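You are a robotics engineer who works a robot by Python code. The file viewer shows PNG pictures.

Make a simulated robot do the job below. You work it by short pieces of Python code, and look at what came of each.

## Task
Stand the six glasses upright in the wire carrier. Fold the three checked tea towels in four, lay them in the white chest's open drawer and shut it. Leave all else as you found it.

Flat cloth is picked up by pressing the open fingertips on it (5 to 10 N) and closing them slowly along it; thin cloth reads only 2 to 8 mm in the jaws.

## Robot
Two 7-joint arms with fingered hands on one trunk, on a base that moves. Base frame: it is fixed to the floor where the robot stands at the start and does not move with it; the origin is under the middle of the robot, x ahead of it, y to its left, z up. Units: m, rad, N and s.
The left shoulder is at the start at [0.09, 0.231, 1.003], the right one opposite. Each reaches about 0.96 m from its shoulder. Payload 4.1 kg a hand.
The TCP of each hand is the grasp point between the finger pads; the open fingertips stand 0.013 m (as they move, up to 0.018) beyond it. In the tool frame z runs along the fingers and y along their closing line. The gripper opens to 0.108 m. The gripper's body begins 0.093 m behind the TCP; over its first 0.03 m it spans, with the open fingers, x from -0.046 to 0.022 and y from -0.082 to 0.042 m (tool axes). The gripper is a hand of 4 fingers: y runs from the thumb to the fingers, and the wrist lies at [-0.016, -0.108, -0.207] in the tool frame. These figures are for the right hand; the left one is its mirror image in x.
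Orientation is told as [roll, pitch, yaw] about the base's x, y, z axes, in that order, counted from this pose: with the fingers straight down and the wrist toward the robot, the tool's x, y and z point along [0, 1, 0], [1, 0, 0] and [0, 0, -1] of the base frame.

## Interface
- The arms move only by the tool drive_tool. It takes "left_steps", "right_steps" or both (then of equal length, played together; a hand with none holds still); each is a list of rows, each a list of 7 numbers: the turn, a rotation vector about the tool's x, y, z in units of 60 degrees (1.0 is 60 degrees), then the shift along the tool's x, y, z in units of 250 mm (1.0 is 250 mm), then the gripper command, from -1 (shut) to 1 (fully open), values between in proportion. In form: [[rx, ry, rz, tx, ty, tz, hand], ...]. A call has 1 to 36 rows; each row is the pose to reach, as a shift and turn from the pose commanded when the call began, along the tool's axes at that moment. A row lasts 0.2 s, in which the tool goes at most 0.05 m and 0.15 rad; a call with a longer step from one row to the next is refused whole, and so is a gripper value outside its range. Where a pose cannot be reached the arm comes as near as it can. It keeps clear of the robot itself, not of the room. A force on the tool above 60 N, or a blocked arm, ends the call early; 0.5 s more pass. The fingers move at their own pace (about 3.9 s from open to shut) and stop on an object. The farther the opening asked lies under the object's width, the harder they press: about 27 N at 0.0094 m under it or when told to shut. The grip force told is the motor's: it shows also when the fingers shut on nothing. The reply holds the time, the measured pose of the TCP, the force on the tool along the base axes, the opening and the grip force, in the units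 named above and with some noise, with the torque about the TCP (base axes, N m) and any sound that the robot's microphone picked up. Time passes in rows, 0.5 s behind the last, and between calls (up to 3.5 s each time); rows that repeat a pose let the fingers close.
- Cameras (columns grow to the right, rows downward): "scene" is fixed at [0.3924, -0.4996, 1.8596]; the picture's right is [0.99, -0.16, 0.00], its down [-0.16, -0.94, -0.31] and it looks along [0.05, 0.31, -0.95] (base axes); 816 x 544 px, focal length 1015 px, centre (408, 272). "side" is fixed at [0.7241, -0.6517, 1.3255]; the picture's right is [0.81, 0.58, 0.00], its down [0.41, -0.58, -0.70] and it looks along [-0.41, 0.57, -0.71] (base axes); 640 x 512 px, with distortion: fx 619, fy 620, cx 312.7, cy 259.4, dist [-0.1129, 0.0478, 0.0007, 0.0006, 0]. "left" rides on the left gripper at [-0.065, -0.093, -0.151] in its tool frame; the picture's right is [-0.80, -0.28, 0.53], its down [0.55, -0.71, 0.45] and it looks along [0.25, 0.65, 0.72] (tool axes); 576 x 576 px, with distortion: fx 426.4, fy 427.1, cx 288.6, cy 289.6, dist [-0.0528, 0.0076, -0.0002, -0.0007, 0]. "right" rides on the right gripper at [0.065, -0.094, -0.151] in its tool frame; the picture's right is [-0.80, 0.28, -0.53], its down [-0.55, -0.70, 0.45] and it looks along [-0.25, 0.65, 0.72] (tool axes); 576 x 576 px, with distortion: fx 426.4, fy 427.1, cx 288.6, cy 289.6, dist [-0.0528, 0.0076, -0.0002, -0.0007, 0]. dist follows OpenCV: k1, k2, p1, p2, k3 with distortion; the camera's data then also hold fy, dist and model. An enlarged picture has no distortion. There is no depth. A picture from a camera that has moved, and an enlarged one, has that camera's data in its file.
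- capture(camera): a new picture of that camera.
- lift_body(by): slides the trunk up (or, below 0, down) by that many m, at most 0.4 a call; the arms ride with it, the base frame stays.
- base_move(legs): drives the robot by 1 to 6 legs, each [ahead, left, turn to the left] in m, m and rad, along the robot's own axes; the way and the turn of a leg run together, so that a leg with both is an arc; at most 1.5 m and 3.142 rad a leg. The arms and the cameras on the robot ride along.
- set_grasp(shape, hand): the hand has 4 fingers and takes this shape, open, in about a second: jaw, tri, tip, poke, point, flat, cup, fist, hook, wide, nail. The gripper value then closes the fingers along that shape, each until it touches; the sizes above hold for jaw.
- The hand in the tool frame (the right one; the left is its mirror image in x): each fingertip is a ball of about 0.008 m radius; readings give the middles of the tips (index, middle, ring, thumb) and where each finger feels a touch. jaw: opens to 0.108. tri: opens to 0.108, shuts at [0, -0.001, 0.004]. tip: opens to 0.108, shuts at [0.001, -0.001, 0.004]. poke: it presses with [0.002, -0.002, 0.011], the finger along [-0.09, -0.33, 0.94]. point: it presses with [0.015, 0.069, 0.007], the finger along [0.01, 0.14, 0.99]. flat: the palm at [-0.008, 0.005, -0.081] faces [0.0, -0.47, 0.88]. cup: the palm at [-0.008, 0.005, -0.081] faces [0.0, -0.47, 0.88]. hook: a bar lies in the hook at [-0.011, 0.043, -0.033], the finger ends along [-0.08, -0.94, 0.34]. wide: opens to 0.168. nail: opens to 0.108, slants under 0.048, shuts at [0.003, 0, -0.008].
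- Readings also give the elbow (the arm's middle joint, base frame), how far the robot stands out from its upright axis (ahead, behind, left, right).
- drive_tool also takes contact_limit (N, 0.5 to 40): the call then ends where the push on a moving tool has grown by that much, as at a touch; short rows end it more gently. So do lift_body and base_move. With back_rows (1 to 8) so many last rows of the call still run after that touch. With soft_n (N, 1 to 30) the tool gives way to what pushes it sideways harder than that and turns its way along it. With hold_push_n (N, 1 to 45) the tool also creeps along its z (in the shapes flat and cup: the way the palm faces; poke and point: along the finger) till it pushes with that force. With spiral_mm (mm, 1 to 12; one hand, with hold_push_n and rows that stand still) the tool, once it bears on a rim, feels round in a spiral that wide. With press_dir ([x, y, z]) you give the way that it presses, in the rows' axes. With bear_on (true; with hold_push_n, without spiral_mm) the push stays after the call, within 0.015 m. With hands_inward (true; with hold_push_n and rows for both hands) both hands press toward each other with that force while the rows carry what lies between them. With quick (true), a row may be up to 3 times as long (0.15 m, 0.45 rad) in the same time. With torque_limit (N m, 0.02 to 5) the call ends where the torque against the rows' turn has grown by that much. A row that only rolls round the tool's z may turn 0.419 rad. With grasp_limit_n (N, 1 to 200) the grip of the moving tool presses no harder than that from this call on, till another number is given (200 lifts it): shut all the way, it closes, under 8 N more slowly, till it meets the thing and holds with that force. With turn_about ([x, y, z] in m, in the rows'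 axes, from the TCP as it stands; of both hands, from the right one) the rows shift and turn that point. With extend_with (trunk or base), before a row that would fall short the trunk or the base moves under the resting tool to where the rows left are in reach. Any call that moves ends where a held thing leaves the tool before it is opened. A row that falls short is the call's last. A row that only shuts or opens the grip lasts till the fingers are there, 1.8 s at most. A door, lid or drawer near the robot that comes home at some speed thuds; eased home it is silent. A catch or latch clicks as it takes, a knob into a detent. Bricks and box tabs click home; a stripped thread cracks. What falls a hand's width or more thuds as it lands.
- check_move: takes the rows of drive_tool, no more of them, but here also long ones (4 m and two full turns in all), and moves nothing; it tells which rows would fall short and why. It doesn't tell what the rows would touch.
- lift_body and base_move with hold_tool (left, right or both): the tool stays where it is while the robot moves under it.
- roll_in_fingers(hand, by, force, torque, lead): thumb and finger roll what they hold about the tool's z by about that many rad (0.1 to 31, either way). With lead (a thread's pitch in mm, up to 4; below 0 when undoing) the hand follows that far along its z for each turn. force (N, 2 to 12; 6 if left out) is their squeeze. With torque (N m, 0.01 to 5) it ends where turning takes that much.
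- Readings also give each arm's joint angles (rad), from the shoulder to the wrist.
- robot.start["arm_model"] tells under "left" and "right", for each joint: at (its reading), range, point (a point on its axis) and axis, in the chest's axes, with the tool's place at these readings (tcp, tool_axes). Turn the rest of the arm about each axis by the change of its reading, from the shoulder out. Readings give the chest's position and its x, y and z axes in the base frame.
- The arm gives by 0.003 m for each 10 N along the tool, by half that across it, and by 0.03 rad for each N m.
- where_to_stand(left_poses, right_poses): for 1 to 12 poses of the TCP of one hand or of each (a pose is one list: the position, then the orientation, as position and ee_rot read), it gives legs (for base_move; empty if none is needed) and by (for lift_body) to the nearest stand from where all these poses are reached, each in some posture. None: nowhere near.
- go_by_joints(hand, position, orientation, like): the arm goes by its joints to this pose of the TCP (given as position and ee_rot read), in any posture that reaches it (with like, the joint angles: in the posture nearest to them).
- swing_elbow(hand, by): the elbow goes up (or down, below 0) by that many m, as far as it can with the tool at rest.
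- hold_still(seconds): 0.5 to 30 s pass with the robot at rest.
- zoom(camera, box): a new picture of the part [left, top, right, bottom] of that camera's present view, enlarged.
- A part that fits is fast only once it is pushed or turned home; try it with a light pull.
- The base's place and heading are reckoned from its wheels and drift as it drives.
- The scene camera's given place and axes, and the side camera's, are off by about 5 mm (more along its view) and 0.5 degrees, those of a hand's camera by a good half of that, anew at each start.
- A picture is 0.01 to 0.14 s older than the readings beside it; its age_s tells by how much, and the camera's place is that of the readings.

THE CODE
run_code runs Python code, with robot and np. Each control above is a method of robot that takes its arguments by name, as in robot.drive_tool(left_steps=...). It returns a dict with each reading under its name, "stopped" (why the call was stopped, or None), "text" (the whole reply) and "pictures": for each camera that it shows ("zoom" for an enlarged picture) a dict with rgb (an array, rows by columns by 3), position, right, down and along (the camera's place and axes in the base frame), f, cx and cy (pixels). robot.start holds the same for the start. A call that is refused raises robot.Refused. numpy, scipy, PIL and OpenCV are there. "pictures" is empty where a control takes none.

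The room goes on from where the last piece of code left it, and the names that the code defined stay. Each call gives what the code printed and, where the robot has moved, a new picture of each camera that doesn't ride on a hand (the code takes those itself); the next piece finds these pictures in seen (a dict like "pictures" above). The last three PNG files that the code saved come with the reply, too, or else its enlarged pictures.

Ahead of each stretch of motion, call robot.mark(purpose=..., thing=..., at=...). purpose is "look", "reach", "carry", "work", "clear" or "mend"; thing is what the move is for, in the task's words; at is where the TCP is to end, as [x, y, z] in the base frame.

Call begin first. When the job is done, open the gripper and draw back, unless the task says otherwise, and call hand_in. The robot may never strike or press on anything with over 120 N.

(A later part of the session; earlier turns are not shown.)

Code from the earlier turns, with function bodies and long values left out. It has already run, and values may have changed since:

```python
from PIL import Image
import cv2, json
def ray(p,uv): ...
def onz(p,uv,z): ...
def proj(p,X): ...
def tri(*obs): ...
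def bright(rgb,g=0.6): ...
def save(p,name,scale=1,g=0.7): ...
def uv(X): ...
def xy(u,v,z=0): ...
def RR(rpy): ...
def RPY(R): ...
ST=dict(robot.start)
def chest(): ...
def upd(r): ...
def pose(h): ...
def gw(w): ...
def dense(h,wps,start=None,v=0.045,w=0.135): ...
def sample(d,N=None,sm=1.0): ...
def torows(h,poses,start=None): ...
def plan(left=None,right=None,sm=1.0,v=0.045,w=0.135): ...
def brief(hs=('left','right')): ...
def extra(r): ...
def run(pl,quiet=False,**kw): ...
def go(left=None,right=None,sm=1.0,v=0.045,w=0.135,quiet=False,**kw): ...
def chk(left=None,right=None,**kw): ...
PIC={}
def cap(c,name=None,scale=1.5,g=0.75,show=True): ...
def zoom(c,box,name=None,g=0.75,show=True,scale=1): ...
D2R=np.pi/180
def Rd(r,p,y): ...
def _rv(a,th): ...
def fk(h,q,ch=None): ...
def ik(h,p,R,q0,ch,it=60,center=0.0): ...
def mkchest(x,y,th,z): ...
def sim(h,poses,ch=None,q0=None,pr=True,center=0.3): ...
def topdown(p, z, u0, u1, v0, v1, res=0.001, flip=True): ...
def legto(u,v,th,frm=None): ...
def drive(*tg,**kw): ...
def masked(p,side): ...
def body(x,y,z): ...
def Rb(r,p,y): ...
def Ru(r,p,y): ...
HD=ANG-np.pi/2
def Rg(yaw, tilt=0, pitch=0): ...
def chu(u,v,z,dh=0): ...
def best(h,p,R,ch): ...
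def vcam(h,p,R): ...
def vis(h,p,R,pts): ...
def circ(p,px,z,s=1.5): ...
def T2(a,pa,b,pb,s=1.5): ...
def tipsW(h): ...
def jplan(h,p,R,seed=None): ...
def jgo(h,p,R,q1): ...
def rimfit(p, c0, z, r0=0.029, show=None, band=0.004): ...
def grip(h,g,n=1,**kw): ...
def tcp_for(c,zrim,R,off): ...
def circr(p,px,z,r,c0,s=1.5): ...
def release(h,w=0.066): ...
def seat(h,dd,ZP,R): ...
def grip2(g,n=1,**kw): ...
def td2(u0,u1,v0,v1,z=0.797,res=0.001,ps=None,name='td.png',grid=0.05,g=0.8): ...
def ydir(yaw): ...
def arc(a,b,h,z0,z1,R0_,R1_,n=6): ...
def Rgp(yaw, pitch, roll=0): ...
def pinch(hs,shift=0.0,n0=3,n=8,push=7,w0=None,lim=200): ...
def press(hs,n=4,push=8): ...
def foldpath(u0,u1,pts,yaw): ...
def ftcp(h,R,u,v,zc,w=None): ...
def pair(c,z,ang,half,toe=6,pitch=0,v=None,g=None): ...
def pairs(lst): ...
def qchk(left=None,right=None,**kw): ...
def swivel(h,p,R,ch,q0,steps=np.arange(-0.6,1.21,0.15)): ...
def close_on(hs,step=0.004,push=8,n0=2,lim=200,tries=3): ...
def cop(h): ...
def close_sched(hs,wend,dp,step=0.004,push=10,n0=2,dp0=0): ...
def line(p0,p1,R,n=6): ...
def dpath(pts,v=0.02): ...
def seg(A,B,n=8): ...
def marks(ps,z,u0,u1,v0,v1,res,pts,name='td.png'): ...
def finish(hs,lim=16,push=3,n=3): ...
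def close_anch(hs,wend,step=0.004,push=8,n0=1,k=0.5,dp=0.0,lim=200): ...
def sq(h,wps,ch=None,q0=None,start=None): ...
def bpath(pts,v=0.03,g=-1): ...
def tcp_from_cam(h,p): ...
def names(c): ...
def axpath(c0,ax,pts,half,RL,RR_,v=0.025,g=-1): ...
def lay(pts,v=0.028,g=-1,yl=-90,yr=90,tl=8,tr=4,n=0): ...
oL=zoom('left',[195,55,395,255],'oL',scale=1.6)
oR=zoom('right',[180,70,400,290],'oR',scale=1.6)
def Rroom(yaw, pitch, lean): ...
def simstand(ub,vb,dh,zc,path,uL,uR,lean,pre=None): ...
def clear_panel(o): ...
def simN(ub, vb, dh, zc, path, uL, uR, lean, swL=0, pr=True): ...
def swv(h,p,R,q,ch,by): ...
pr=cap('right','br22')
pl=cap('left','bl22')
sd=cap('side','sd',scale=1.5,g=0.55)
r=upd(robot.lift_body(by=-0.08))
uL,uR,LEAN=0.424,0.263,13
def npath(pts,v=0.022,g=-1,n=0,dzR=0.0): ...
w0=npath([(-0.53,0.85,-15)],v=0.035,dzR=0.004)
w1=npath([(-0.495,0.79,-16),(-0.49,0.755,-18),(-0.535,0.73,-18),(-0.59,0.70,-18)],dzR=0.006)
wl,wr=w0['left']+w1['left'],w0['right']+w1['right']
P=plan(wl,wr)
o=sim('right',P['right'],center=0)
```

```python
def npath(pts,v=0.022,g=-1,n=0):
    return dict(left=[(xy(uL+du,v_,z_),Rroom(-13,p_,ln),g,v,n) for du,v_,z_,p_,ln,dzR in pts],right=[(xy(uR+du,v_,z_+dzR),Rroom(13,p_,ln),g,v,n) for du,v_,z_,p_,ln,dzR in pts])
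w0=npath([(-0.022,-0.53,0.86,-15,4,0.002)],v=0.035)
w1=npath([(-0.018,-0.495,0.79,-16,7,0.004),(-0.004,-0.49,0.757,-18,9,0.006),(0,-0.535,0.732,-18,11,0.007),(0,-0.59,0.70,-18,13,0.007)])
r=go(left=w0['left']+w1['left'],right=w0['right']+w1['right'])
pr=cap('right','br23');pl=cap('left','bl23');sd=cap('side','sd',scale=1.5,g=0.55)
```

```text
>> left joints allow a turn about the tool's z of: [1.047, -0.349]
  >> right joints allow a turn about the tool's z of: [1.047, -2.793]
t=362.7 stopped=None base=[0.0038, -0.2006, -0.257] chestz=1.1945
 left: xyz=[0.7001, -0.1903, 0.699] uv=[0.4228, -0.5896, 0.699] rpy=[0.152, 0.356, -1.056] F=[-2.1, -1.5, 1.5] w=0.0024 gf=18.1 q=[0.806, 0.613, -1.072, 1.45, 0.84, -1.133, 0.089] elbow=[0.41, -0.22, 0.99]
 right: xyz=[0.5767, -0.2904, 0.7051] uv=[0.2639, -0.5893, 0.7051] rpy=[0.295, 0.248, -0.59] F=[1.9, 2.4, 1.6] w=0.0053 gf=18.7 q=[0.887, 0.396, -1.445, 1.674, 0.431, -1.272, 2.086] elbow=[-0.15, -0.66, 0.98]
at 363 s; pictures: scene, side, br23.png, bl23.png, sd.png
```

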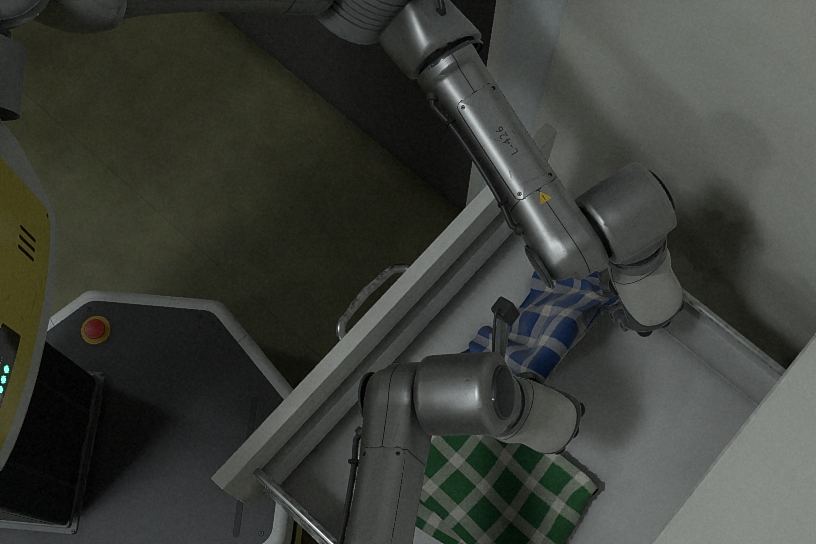

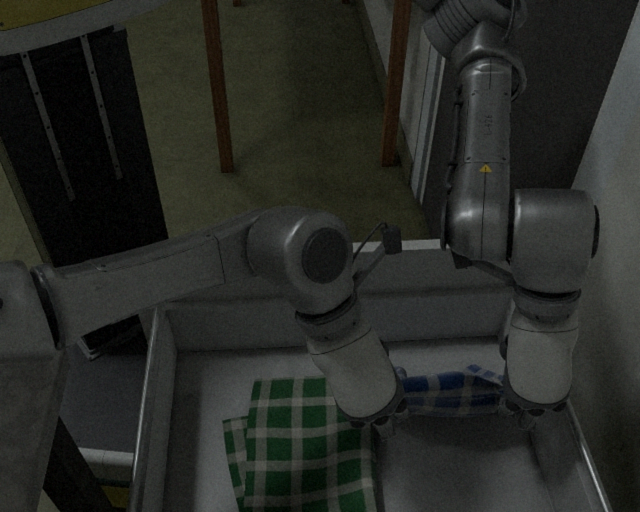

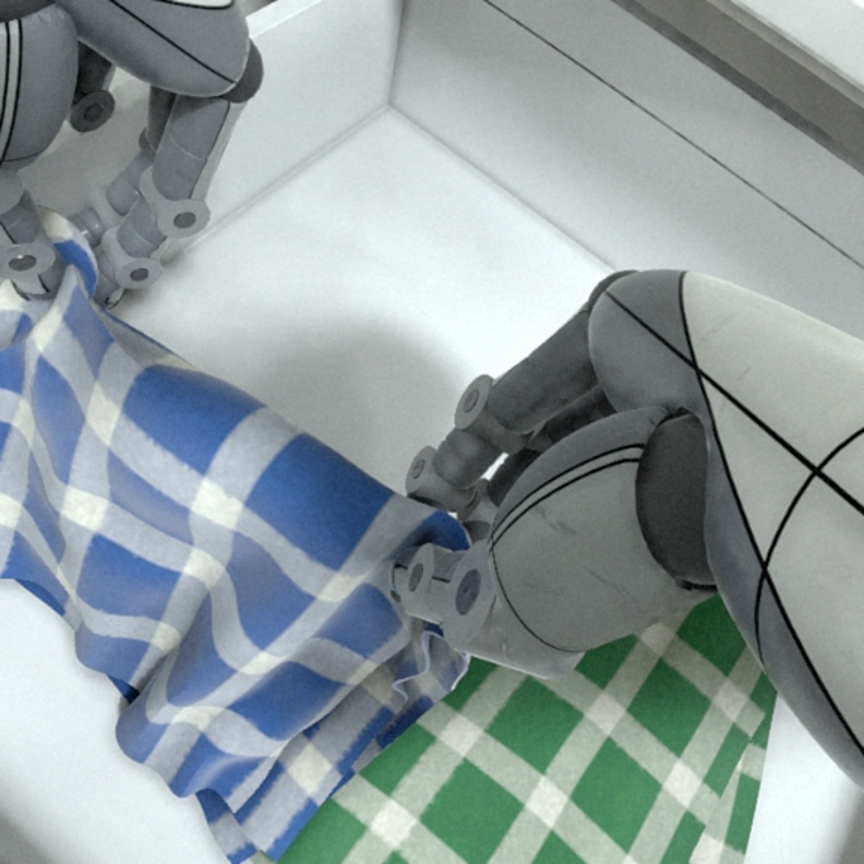

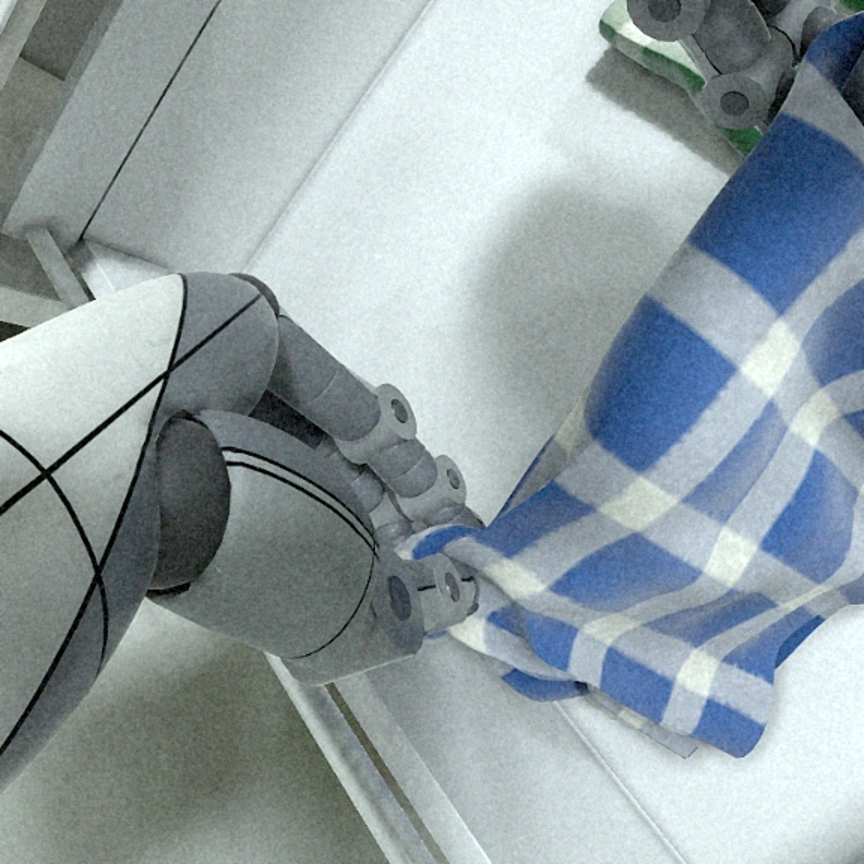

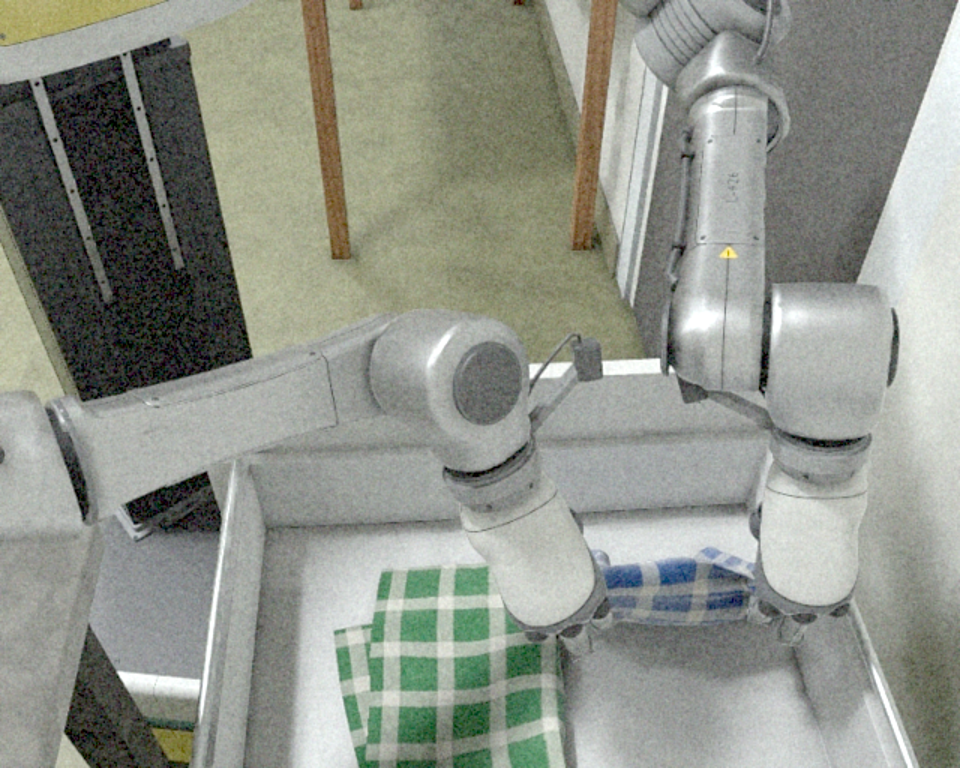

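```python
uR=0.260
w=npath([(0,-0.63,0.668,-18,13,0.008),(0,-0.658,0.642,-18,13,0.009),(0,-0.672,0.624,-18,13,0.011)],v=0.02)
r=go(**w,quiet=True);print(r['stopped'],ST['left_ft_force'],ST['right_ft_force'])
if not r['stopped']:
    robot.mark(purpose='clear',thing='blue checked tea towel',at=list(map(float,xy(0.36,-0.63,0.86))))
    g=gw(0.036)
    w1=npath([(0,-0.689,0.626,-16,13,0.011)],v=0.02,g=g,n=6);w2=npath([(-0.003,-0.696,0.655,-10,13,0.008),(-0.012,-0.675,0.70,-5,10,0.004),(-0.04,-0.63,0.80,-5,4,0)],v=0.03,g=g)
    r=go(left=w1['left']+w2['left'],right=w1['right']+w2['right'])
pr=cap('right','br24');pl=cap('left','bl24');sd=cap('side','sd',scale=1.5,g=0.55)
```

```text
>> left joints allow a turn about the tool's z of: [0.175, -0.349]
  >> right joints allow a turn about the tool's z of: [0.349, -1.745]
None [-3.9, -2.5, 2.6] [6.0, 5.8, 0.6]
  >> left joints allow a turn about the tool's z of: [1.571, -0.524]
  >> right joints allow a turn about the tool's z of: [1.047, -4.712]
t=368.2 stopped=None base=[0.0038, -0.2006, -0.257] chestz=1.1952
 left: xyz=[0.6963, -0.2446, 0.7996] uv=[0.3856, -0.6293, 0.7996] rpy=[0.052, 0.101, -1.11] F=[0.5, -0.7, -1.3] w=0.0348 gf=0.1 q=[0.826, 0.7, -0.953, 1.676, 0.941, -1.066, 0.141] elbow=[0.43, -0.2, 1.02]
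 right: xyz=[0.5679, -0.3518, 0.8006] uv=[0.2183, -0.6313, 0.8006] rpy=[0.094, 0.061, -0.656] F=[1.6, 0.5, 0.3] w=0.0346 gf=0.0 q=[1.009, 0.485, -1.419, 1.909, 0.473, -1.669, 2.063] elbow=[-0.15, -0.69, 1.03]
at 368 s; pictures: scene, side, br24.png, bl24.png, sd.png
```

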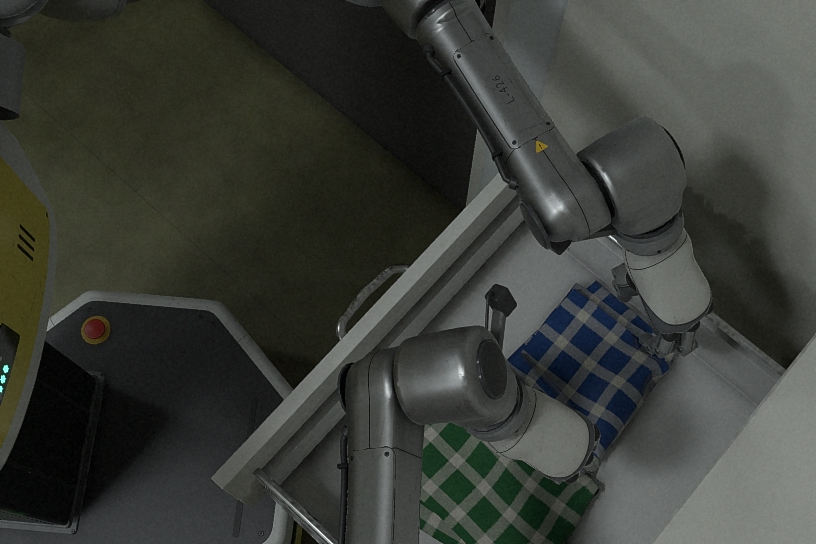

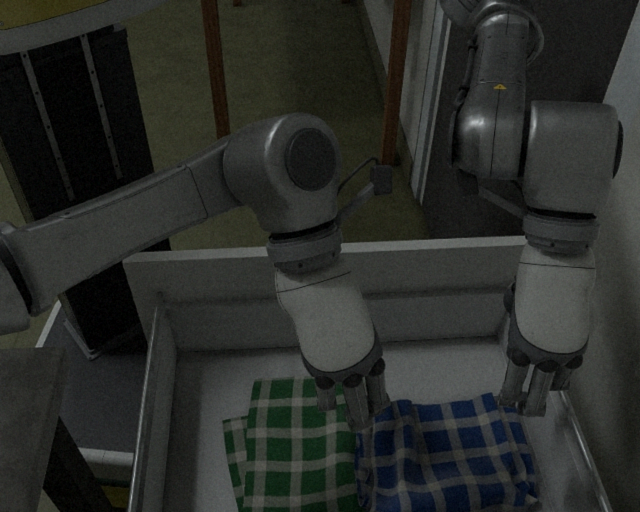

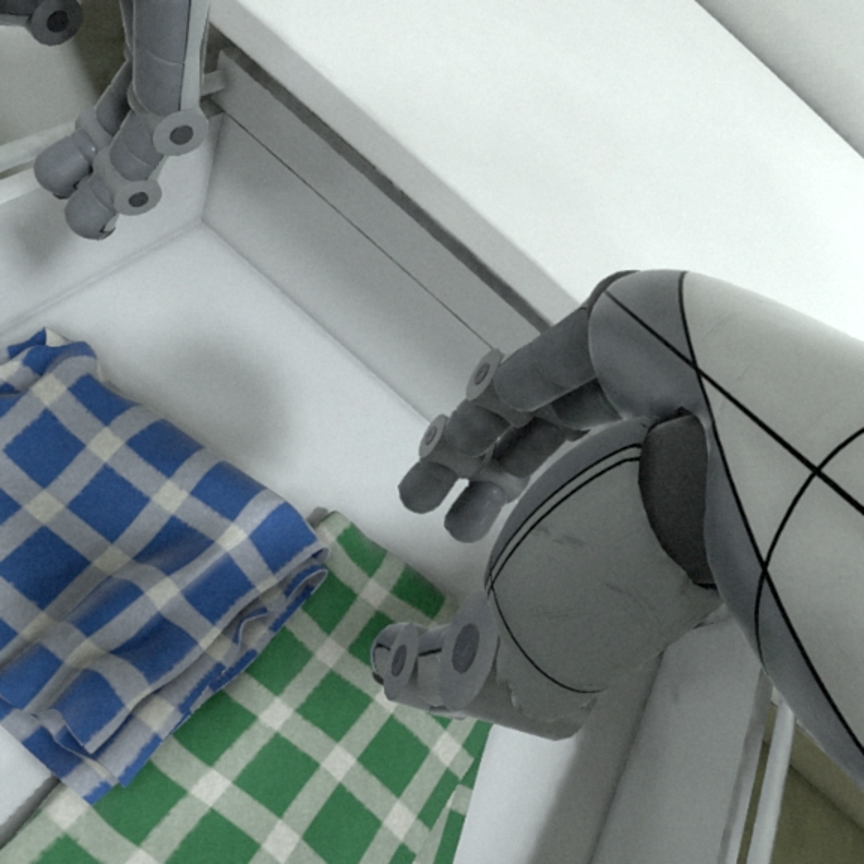

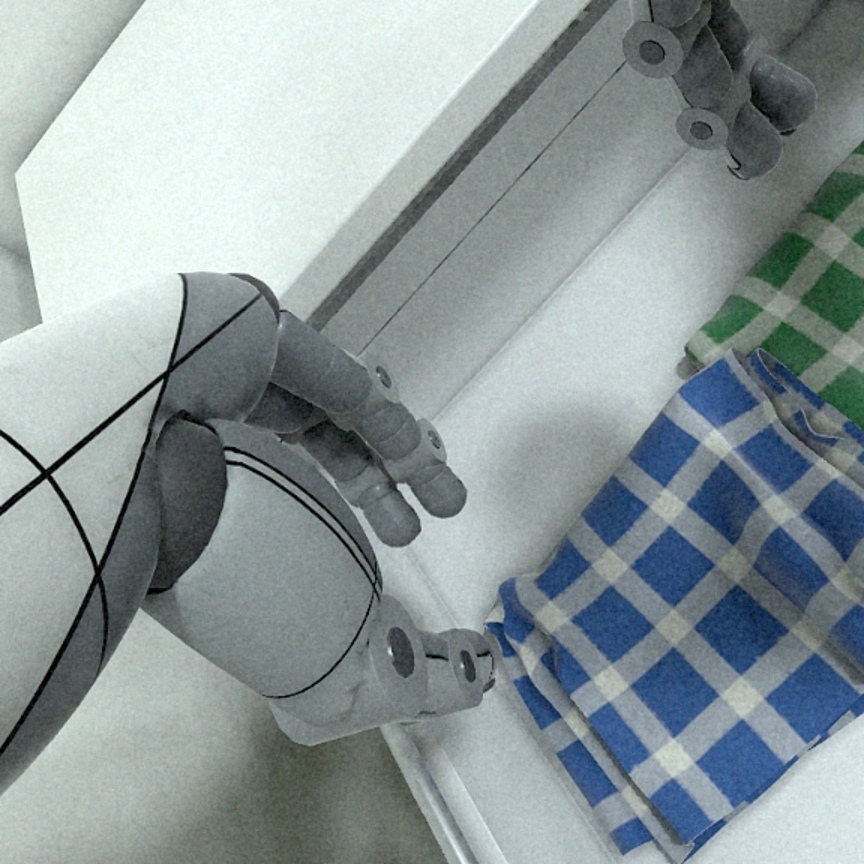

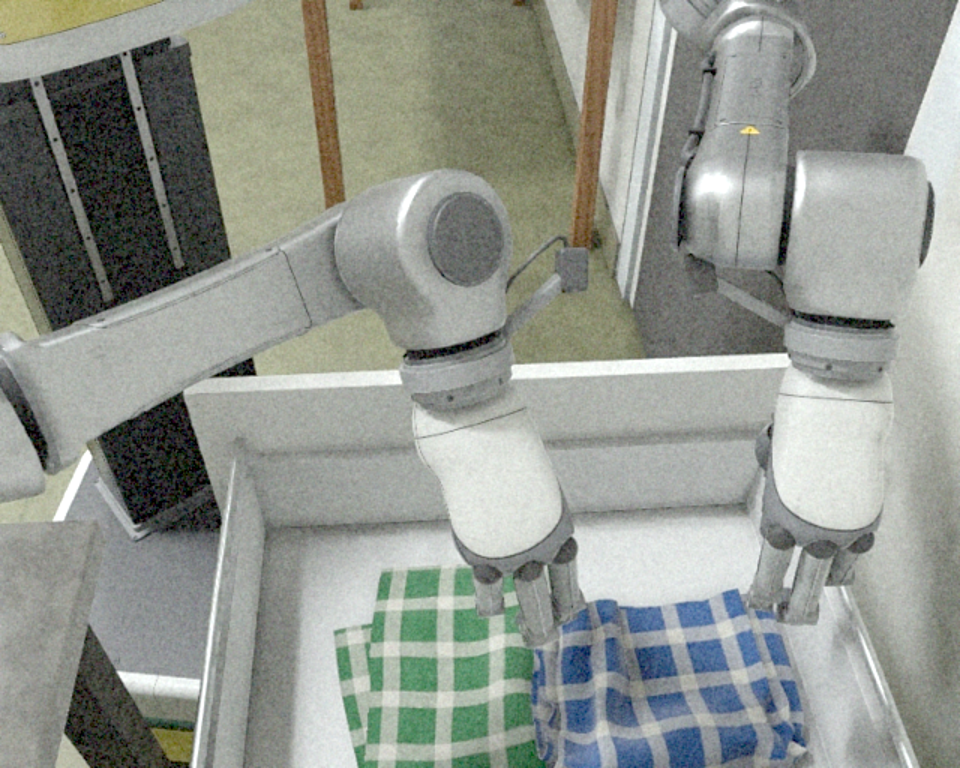

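```python
td2(0.0,0.5,-0.8,-0.42,z=0.612,res=0.001,ps=[pl,pr],name='td.png')
def crop(nm,box,s=3):
    im=bright(PIC[nm]['rgb'],0.75);x0,y0,x1,y1=[int(b/1.5) for b in box]
    return cv2.resize(np.ascontiguousarray(im[y0:y1,x0:x1]),(600,600),interpolation=cv2.INTER_CUBIC)
Image.fromarray(np.hstack([crop('bl13',(260,620,500,860)),crop('bl18',(40,590,310,860)),crop('bl14',(100,620,340,860))])).save('c.png')
td2(-0.62,-0.2,-1.25,-0.93,z=0.815,res=0.0006,ps=[oL,oR],name='td2.png')
```

```text
at 368 s; pictures: td.png, c.png, td2.png
```

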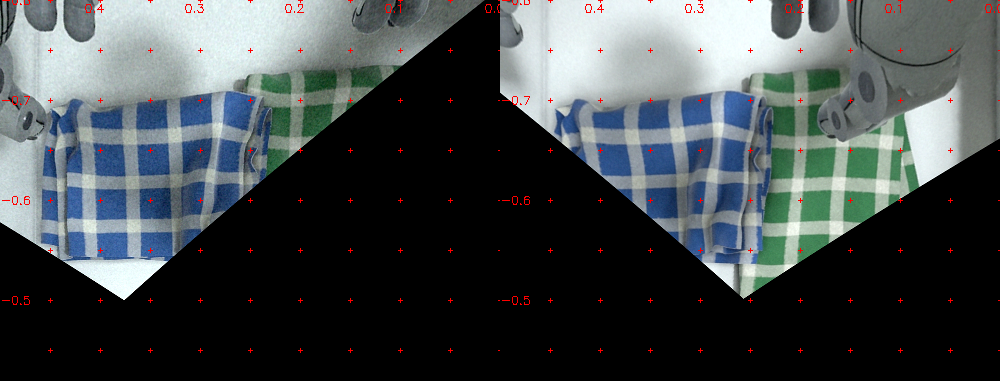

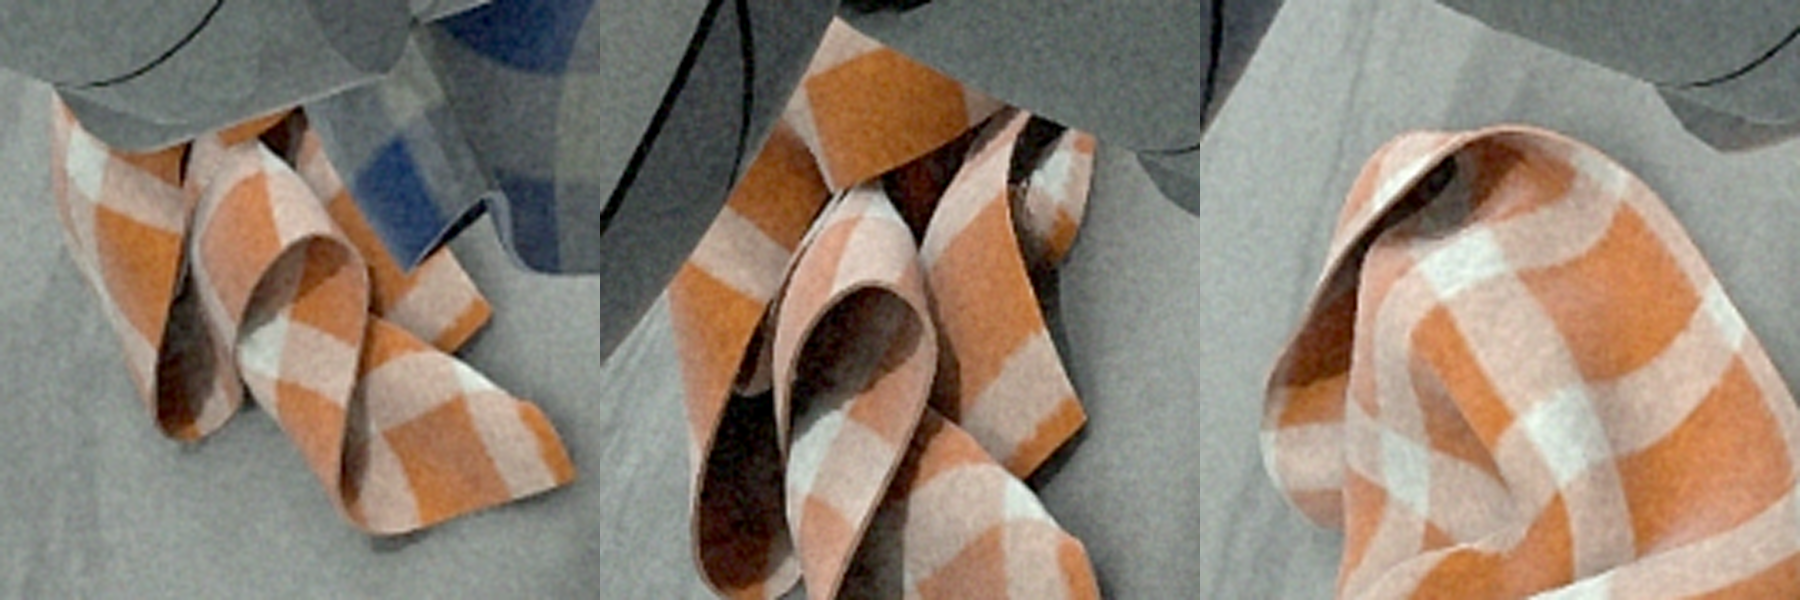

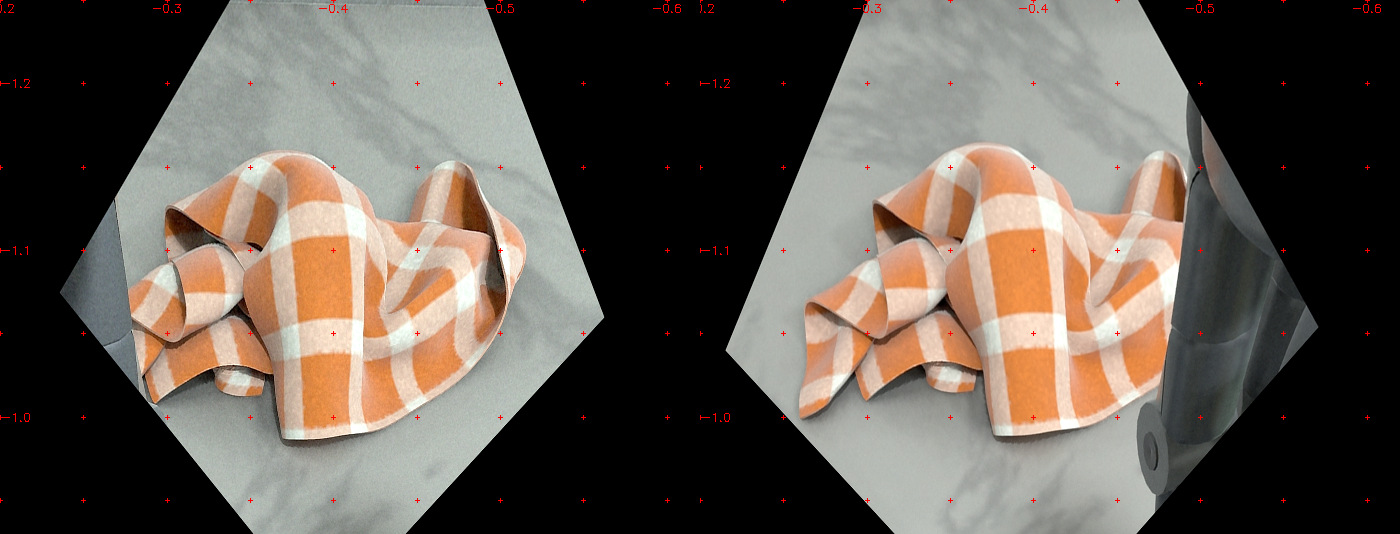

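```python
robot.mark(purpose='reach',thing='orange checked tea towel',at=list(map(float,xy(-0.39,-1.03,0.815))))
r=upd(robot.lift_body(by=0.08));extra(r);print(r['stopped'])
def rel(ahead,left,z_,yaw,tilt=0,pitch=0):
    b=ST['robot x, y, heading'];th=b[2]
    p=np.array([b[0]+ahead*np.cos(th)-left*np.sin(th),b[1]+ahead*np.sin(th)+left*np.cos(th),z_])
    return p,Rg(yaw+np.degrees(th-HD),tilt,pitch)
g=gw(0.05)
wl=[rel(0.70,0.18,0.95,-15)+(g,)];wr=[rel(0.71,-0.01,0.95,5)+(g,)]
P=plan(wl,wr);sim('left',P['left'],center=0);sim('right',P['right'],center=0)
r=go(left=wl,right=wr,quiet=True);print(r['stopped'])
r=drive((-0.41,-0.25,HD))
pr=cap('right','or0');pl=cap('left','ol0')
td2(-0.56,-0.2,-1.2,-0.93,z=0.812,res=0.0006,ps=[pl,pr],name='td.png')
```

```text
None
left maxerr 0.0000 minmargin 0.70 endmargin 0.70 q [ 0.76  0.73 -0.8   1.81  0.63 -1.26  0.75] elbow uv [ 0.44 -0.18  1.09] max u elbow 0.44
right maxerr 0.0000 minmargin 0.39 endmargin 0.79 q [ 1.23  0.57 -1.42  1.66  0.66 -1.22  1.45] elbow uv [-0.13 -0.72  1.19] max u elbow -0.13
  >> left joints allow a turn about the tool's z of: [2.443, -0.873]
  >> right joints allow a turn about the tool's z of: [1.222, -2.094]
None
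legs [[-0.001, -0.306, -0.631]]
t=374.1 stopped=None base=[-0.1538, -0.454, -0.878] chestz=1.2746
 left: xyz=[0.4307, -0.8791, 0.9516] uv=[-0.2209, -0.9537, 0.9516] rpy=[0.0, -0.004, -1.141] F=[0.8, 1.1, -1.8] w=0.0492 gf=0.0 q=[0.752, 0.735, -0.791, 1.824, 0.627, -1.267, 0.752] elbow=[0.04, -0.6, 1.09]
 right: xyz=[0.2904, -1.0074, 0.9503] uv=[-0.4108, -0.9646, 0.9503] rpy=[-0.002, 0.0, -0.792] F=[1.7, 0.7, 1.6] w=0.0487 gf=0.0 q=[1.227, 0.571, -1.407, 1.672, 0.651, -1.236, 1.447] elbow=[-0.74, -0.7, 1.19]
base uv [-0.4059 -0.255 ] rel heading -89.4515394744428
at 374 s; pictures: scene, side, or0.png, ol0.png, td.png
```

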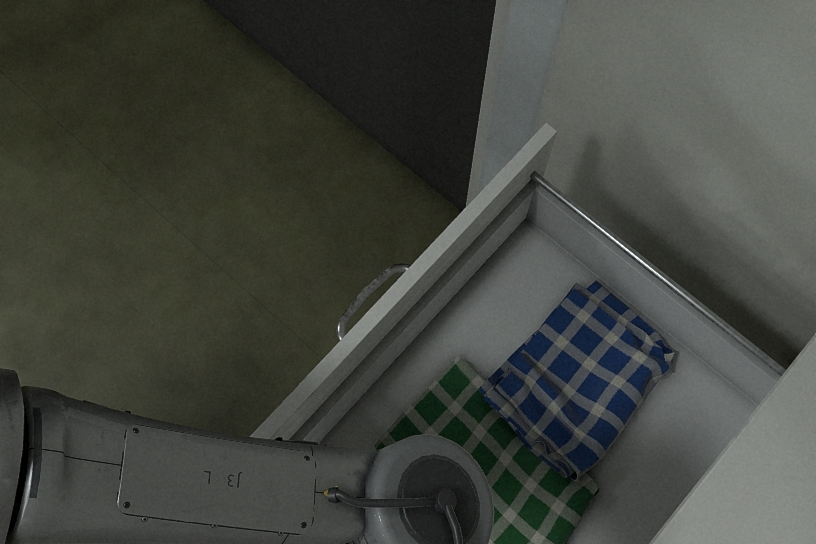

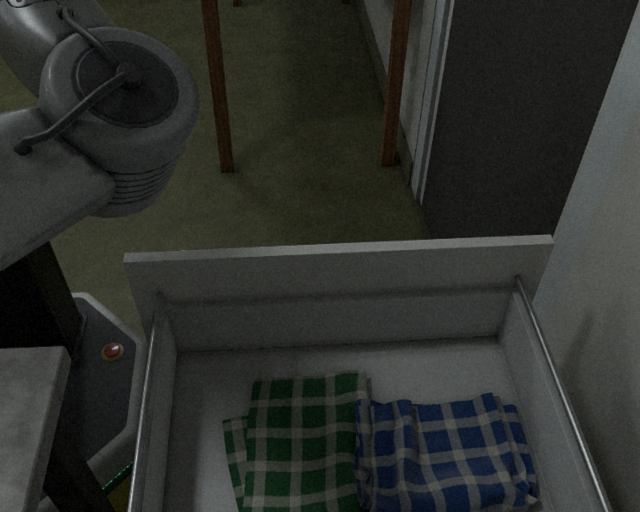

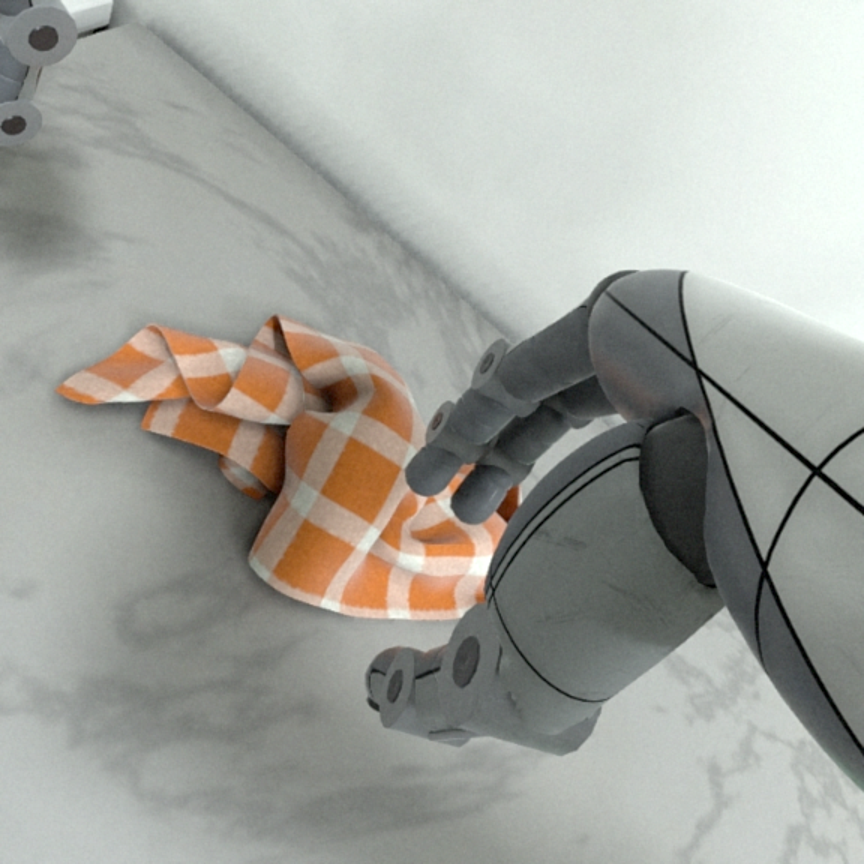

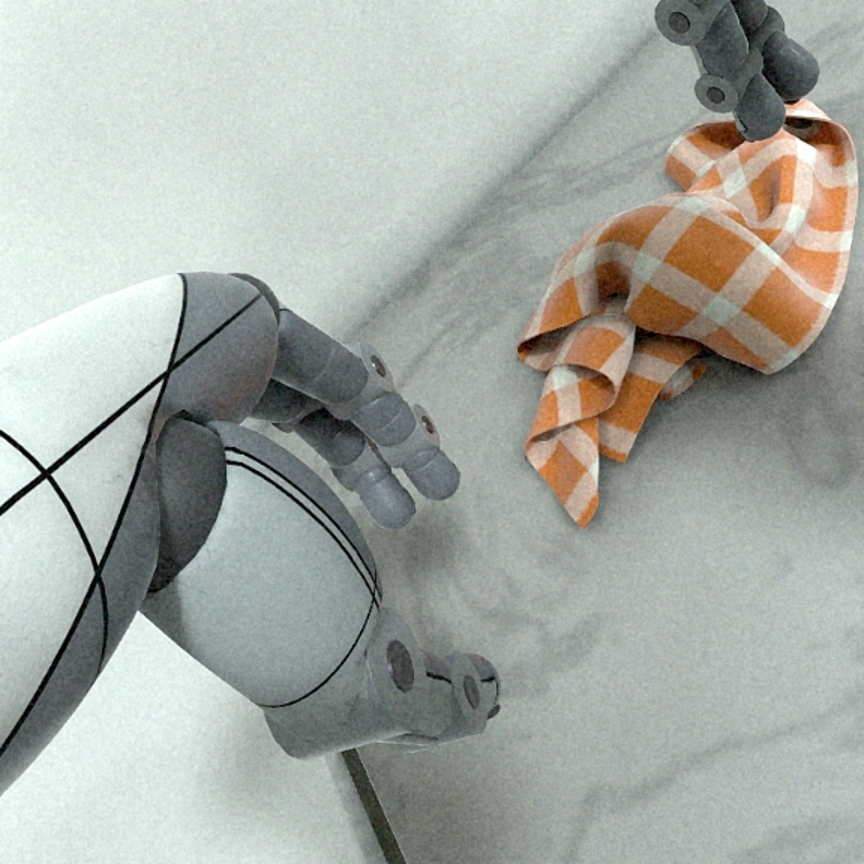

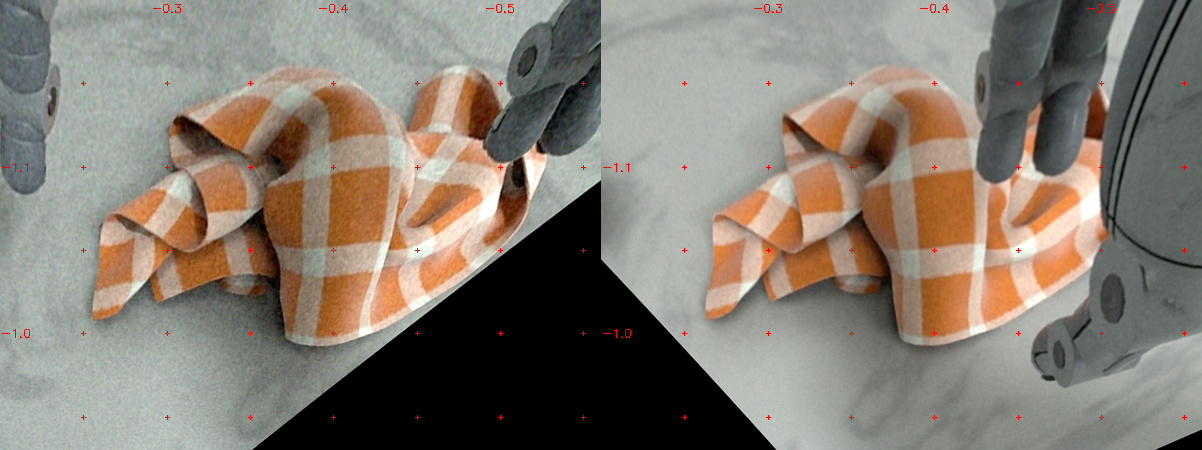

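```python
pts={'C1':((250,562),(770,374)),'C1 cross':((263,568),(780,360)),'hem b2':((335,602),(818,307)),'x b2':((303,500),(720,310)),'x b2b':((365,537),(768,265)),'x b3':((345,422),(648,272)),
'C3':((56,390),(584,527)),'C3 hump':((152,325),(527,447)),'C3 cross':((122,396),(592,487)),'loop':((208,410),(613,400)),'C4':((142,428),(626,462)),'far loop':((277,316),(518,350))}
for k,(a_,b_) in pts.items():
    X,e=tri((pr,np.array(a_)/1.5),(pl,np.array(b_)/1.5));print(k,uv(X).round(3),e)
z=zoom('left',[320,130,560,370],'zl',scale=1.6);z=zoom('right',[20,180,280,440],'zr',scale=1.6)
```

```text
C1 [-0.385 -1.012  0.779] [0.0008, 0.0008]
C1 cross [-0.391 -1.011  0.786] [0.0007, 0.0007]
hem b2 [-0.441 -1.032  0.758] [0.0006, 0.0006]
x b2 [-0.385 -1.037  0.82 ] [0.0005, 0.0005]
x b2b [-0.426 -1.047  0.806] [0.0017, 0.0017]
x b3 [-0.378 -1.079  0.835] [0.0014, 0.0014]
C3 [-0.256 -1.021  0.789] [0.0, 0.0]
C3 hump [-0.265 -1.079  0.8  ] [0.0004, 0.0004]
C3 cross [-0.275 -1.049  0.769] [0.0018, 0.0018]
loop [-0.318 -1.058  0.801] [0.0004, 0.0004]
C4 [-0.298 -1.034  0.785] [0.0003, 0.0003]
far loop [-0.308 -1.15   0.79 ] [0.0009, 0.0009]
at 374 s; pictures: zl.png, zr.png
```

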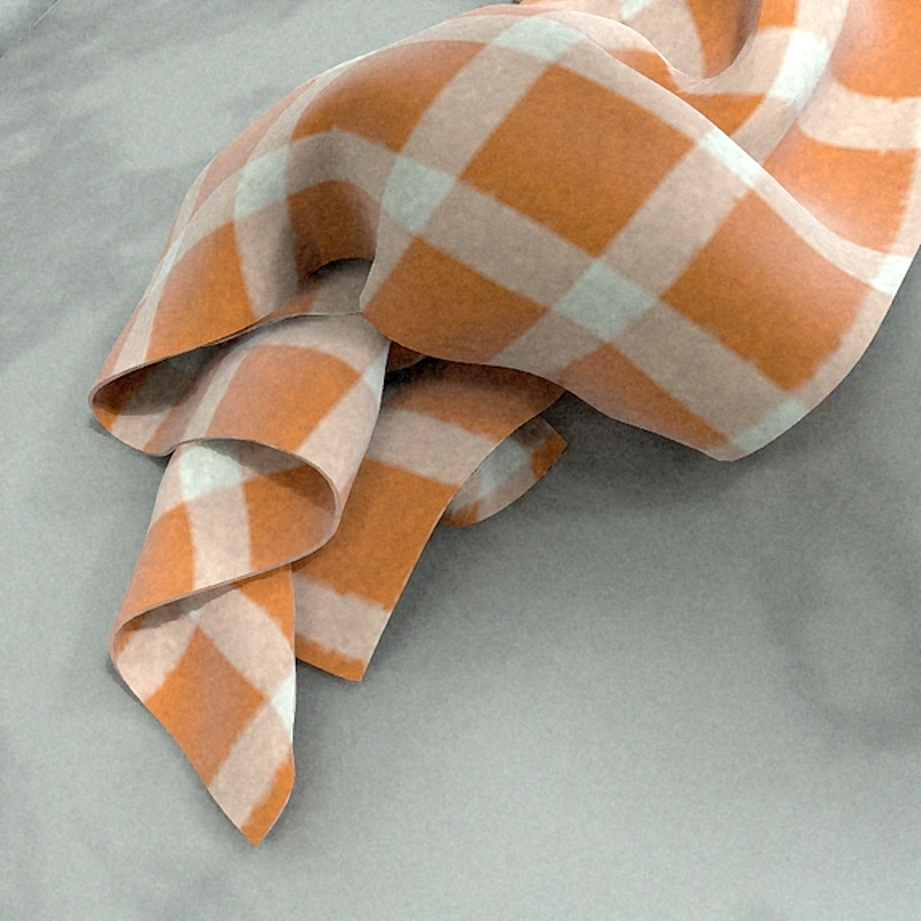

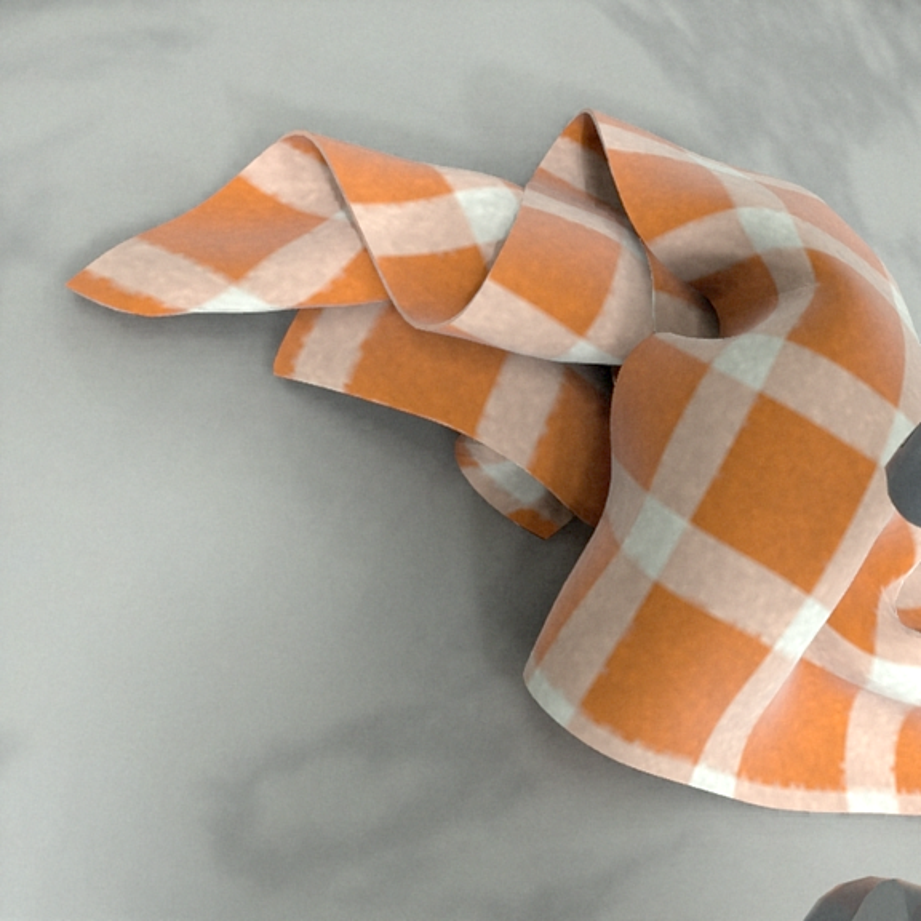

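```python
b13,b18=PIC['bl13'],PIC['bl18']
print(uv(b13['position']),uv(b18['position']),uv(oL['position']),uv(oR['position']),uv(pl['position']),uv(pr['position']))
def c13(x_,y_): return np.array([int(260/1.5)+x_*160/600,int(620/1.5)+y_*160/600])
def c18(x_,y_): return np.array([int(40/1.5)+(x_-600)*180/600,int(590/1.5)+y_*180/600])
for k,obs in {'C3':[(oR,np.array([22,188])/1.6),(b13,c13(575,480))],'C3 cross':[(oR,np.array([135,218])/1.6),(b13,c13(475,385))],'hump':[(oR,np.array([195,103])/1.6),(b13,c13(365,528))],
 'C4':[(oR,np.array([161,288])/1.6),(b13,c13(492,312)),(b18,c18(1086,420)),(oL,np.array([262,908])/1.6)],'loop':[(oR,np.array([285,256])/1.6),(b13,c13(355,255))]}.items():
    X,e=tri(*obs);print(k,uv(X).round(3),e)
    if k in ('C3','C4'):
        a_,b_=pts[k];print('   now',uv(onz(pr,np.array(a_)/1.5,X[2])).round(3),uv(onz(pl,np.array(b_)/1.5,X[2])).round(3))
```

```text
[-0.1803 -0.7843  1.1163] [-0.1661 -0.8233  0.9412] [-0.3519 -0.6843  1.1602] [-0.4118 -0.6829  1.1603] [-0.2612 -0.8471  1.1033] [-0.3544 -0.8644  1.1023]
C3 [-0.252 -1.018  0.796] [0.0016, 0.0016]
   now [-0.259 -1.017  0.796] [-0.256 -1.017  0.796]
C3 cross [-0.277 -1.033  0.805] [0.0015, 0.0015]
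hump [-0.26  -1.075  0.808] [0.0005, 0.0005]
C4 [-0.293 -1.025  0.8  ] [0.0024, 0.0023, 0.0016, 0.0032]
   now [-0.301 -1.026  0.8  ] [-0.296 -1.025  0.8  ]
loop [-0.312 -1.048  0.82 ] [0.0008, 0.0008]
at 374 s; pictures: none, as the robot has not moved
```

```python
robot.mark(purpose='reach',thing='orange checked tea towel',at=list(map(float,xy(-0.268,-1.042,0.813))))
g=gw(0.026);RLp=Rg(-102,0,0.3)
wl=[(xy(-0.25,-1.02,0.91),Rg(-75),g),(xy(-0.268,-1.042,0.85),RLp,g,0.03)];wr=[(xy(-0.44,-0.985,0.92),Rg(35),gw(0.04))]
P=plan(wl,wr);sim('left',P['left'],center=0);sim('right',P['right'],center=0);print(qchk(left=wl,right=wr))
r=go(left=wl,right=wr)
pr=cap('right','or1');pl=cap('left','ol1')
tips=[uv(tipsW(h))[i,:2] for h in ('left',) for i in (0,1,3)]
marks([pl,pr],0.805,-0.38,-0.2,-1.14,-0.97,0.0003,tips)
```

```text
left maxerr 0.0415 minmargin 0.22 endmargin 0.22 q [ 1.26  0.22 -0.72  0.25  1.6  -1.43 -1.7 ] elbow uv [-0.19 -0.72  1.18] max u elbow 0.04
right maxerr 0.0000 minmargin 0.80 endmargin 0.95 q [ 1.23  0.67 -1.48  1.56  0.88 -0.74  0.84] elbow uv [-0.78 -0.7   1.21] max u elbow -0.74
(False, 'left hand would fall short: row 11, 12, 13 (row 11: the arm is stretched; short by 0.007 m and 0.052 rad; no clear posture reaches the last pose from here; it does with t')
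  >> left hand out of reach, approached as far as the arm can: row 11 (row 11: the arm is stretched; short by 0.007 m and 0.052 rad)
  >> left joints allow a turn about the tool's z of: [0.0, 0.0]
  >> right joints allow a turn about the tool's z of: [2.269, -1.396]
t=376.9 stopped=None base=[-0.1538, -0.4539, -0.876] chestz=1.2746
 left: xyz=[0.453, -0.9648, 0.8796] uv=[-0.2578, -1.0342, 0.8796] rpy=[-0.005, -0.002, -2.431] F=[-0.6, -0.5, -0.3] w=0.025 gf=0.1 q=[1.234, 0.318, -0.784, 0.412, 1.672, -1.319, -1.428] elbow=[-0.15, -0.71, 1.18]
 right: xyz=[0.2826, -1.0367, 0.9249] uv=[-0.4353, -0.9824, 0.9249] rpy=[-0.004, 0.002, -0.34] F=[-0.4, 1.1, -0.5] w=0.0413 gf=0.0 q=[1.216, 0.667, -1.45, 1.599, 0.817, -0.827, 0.93] elbow=[-0.78, -0.7, 1.2]
at 377 s; pictures: scene, side, or1.png, ol1.png, td.png
```

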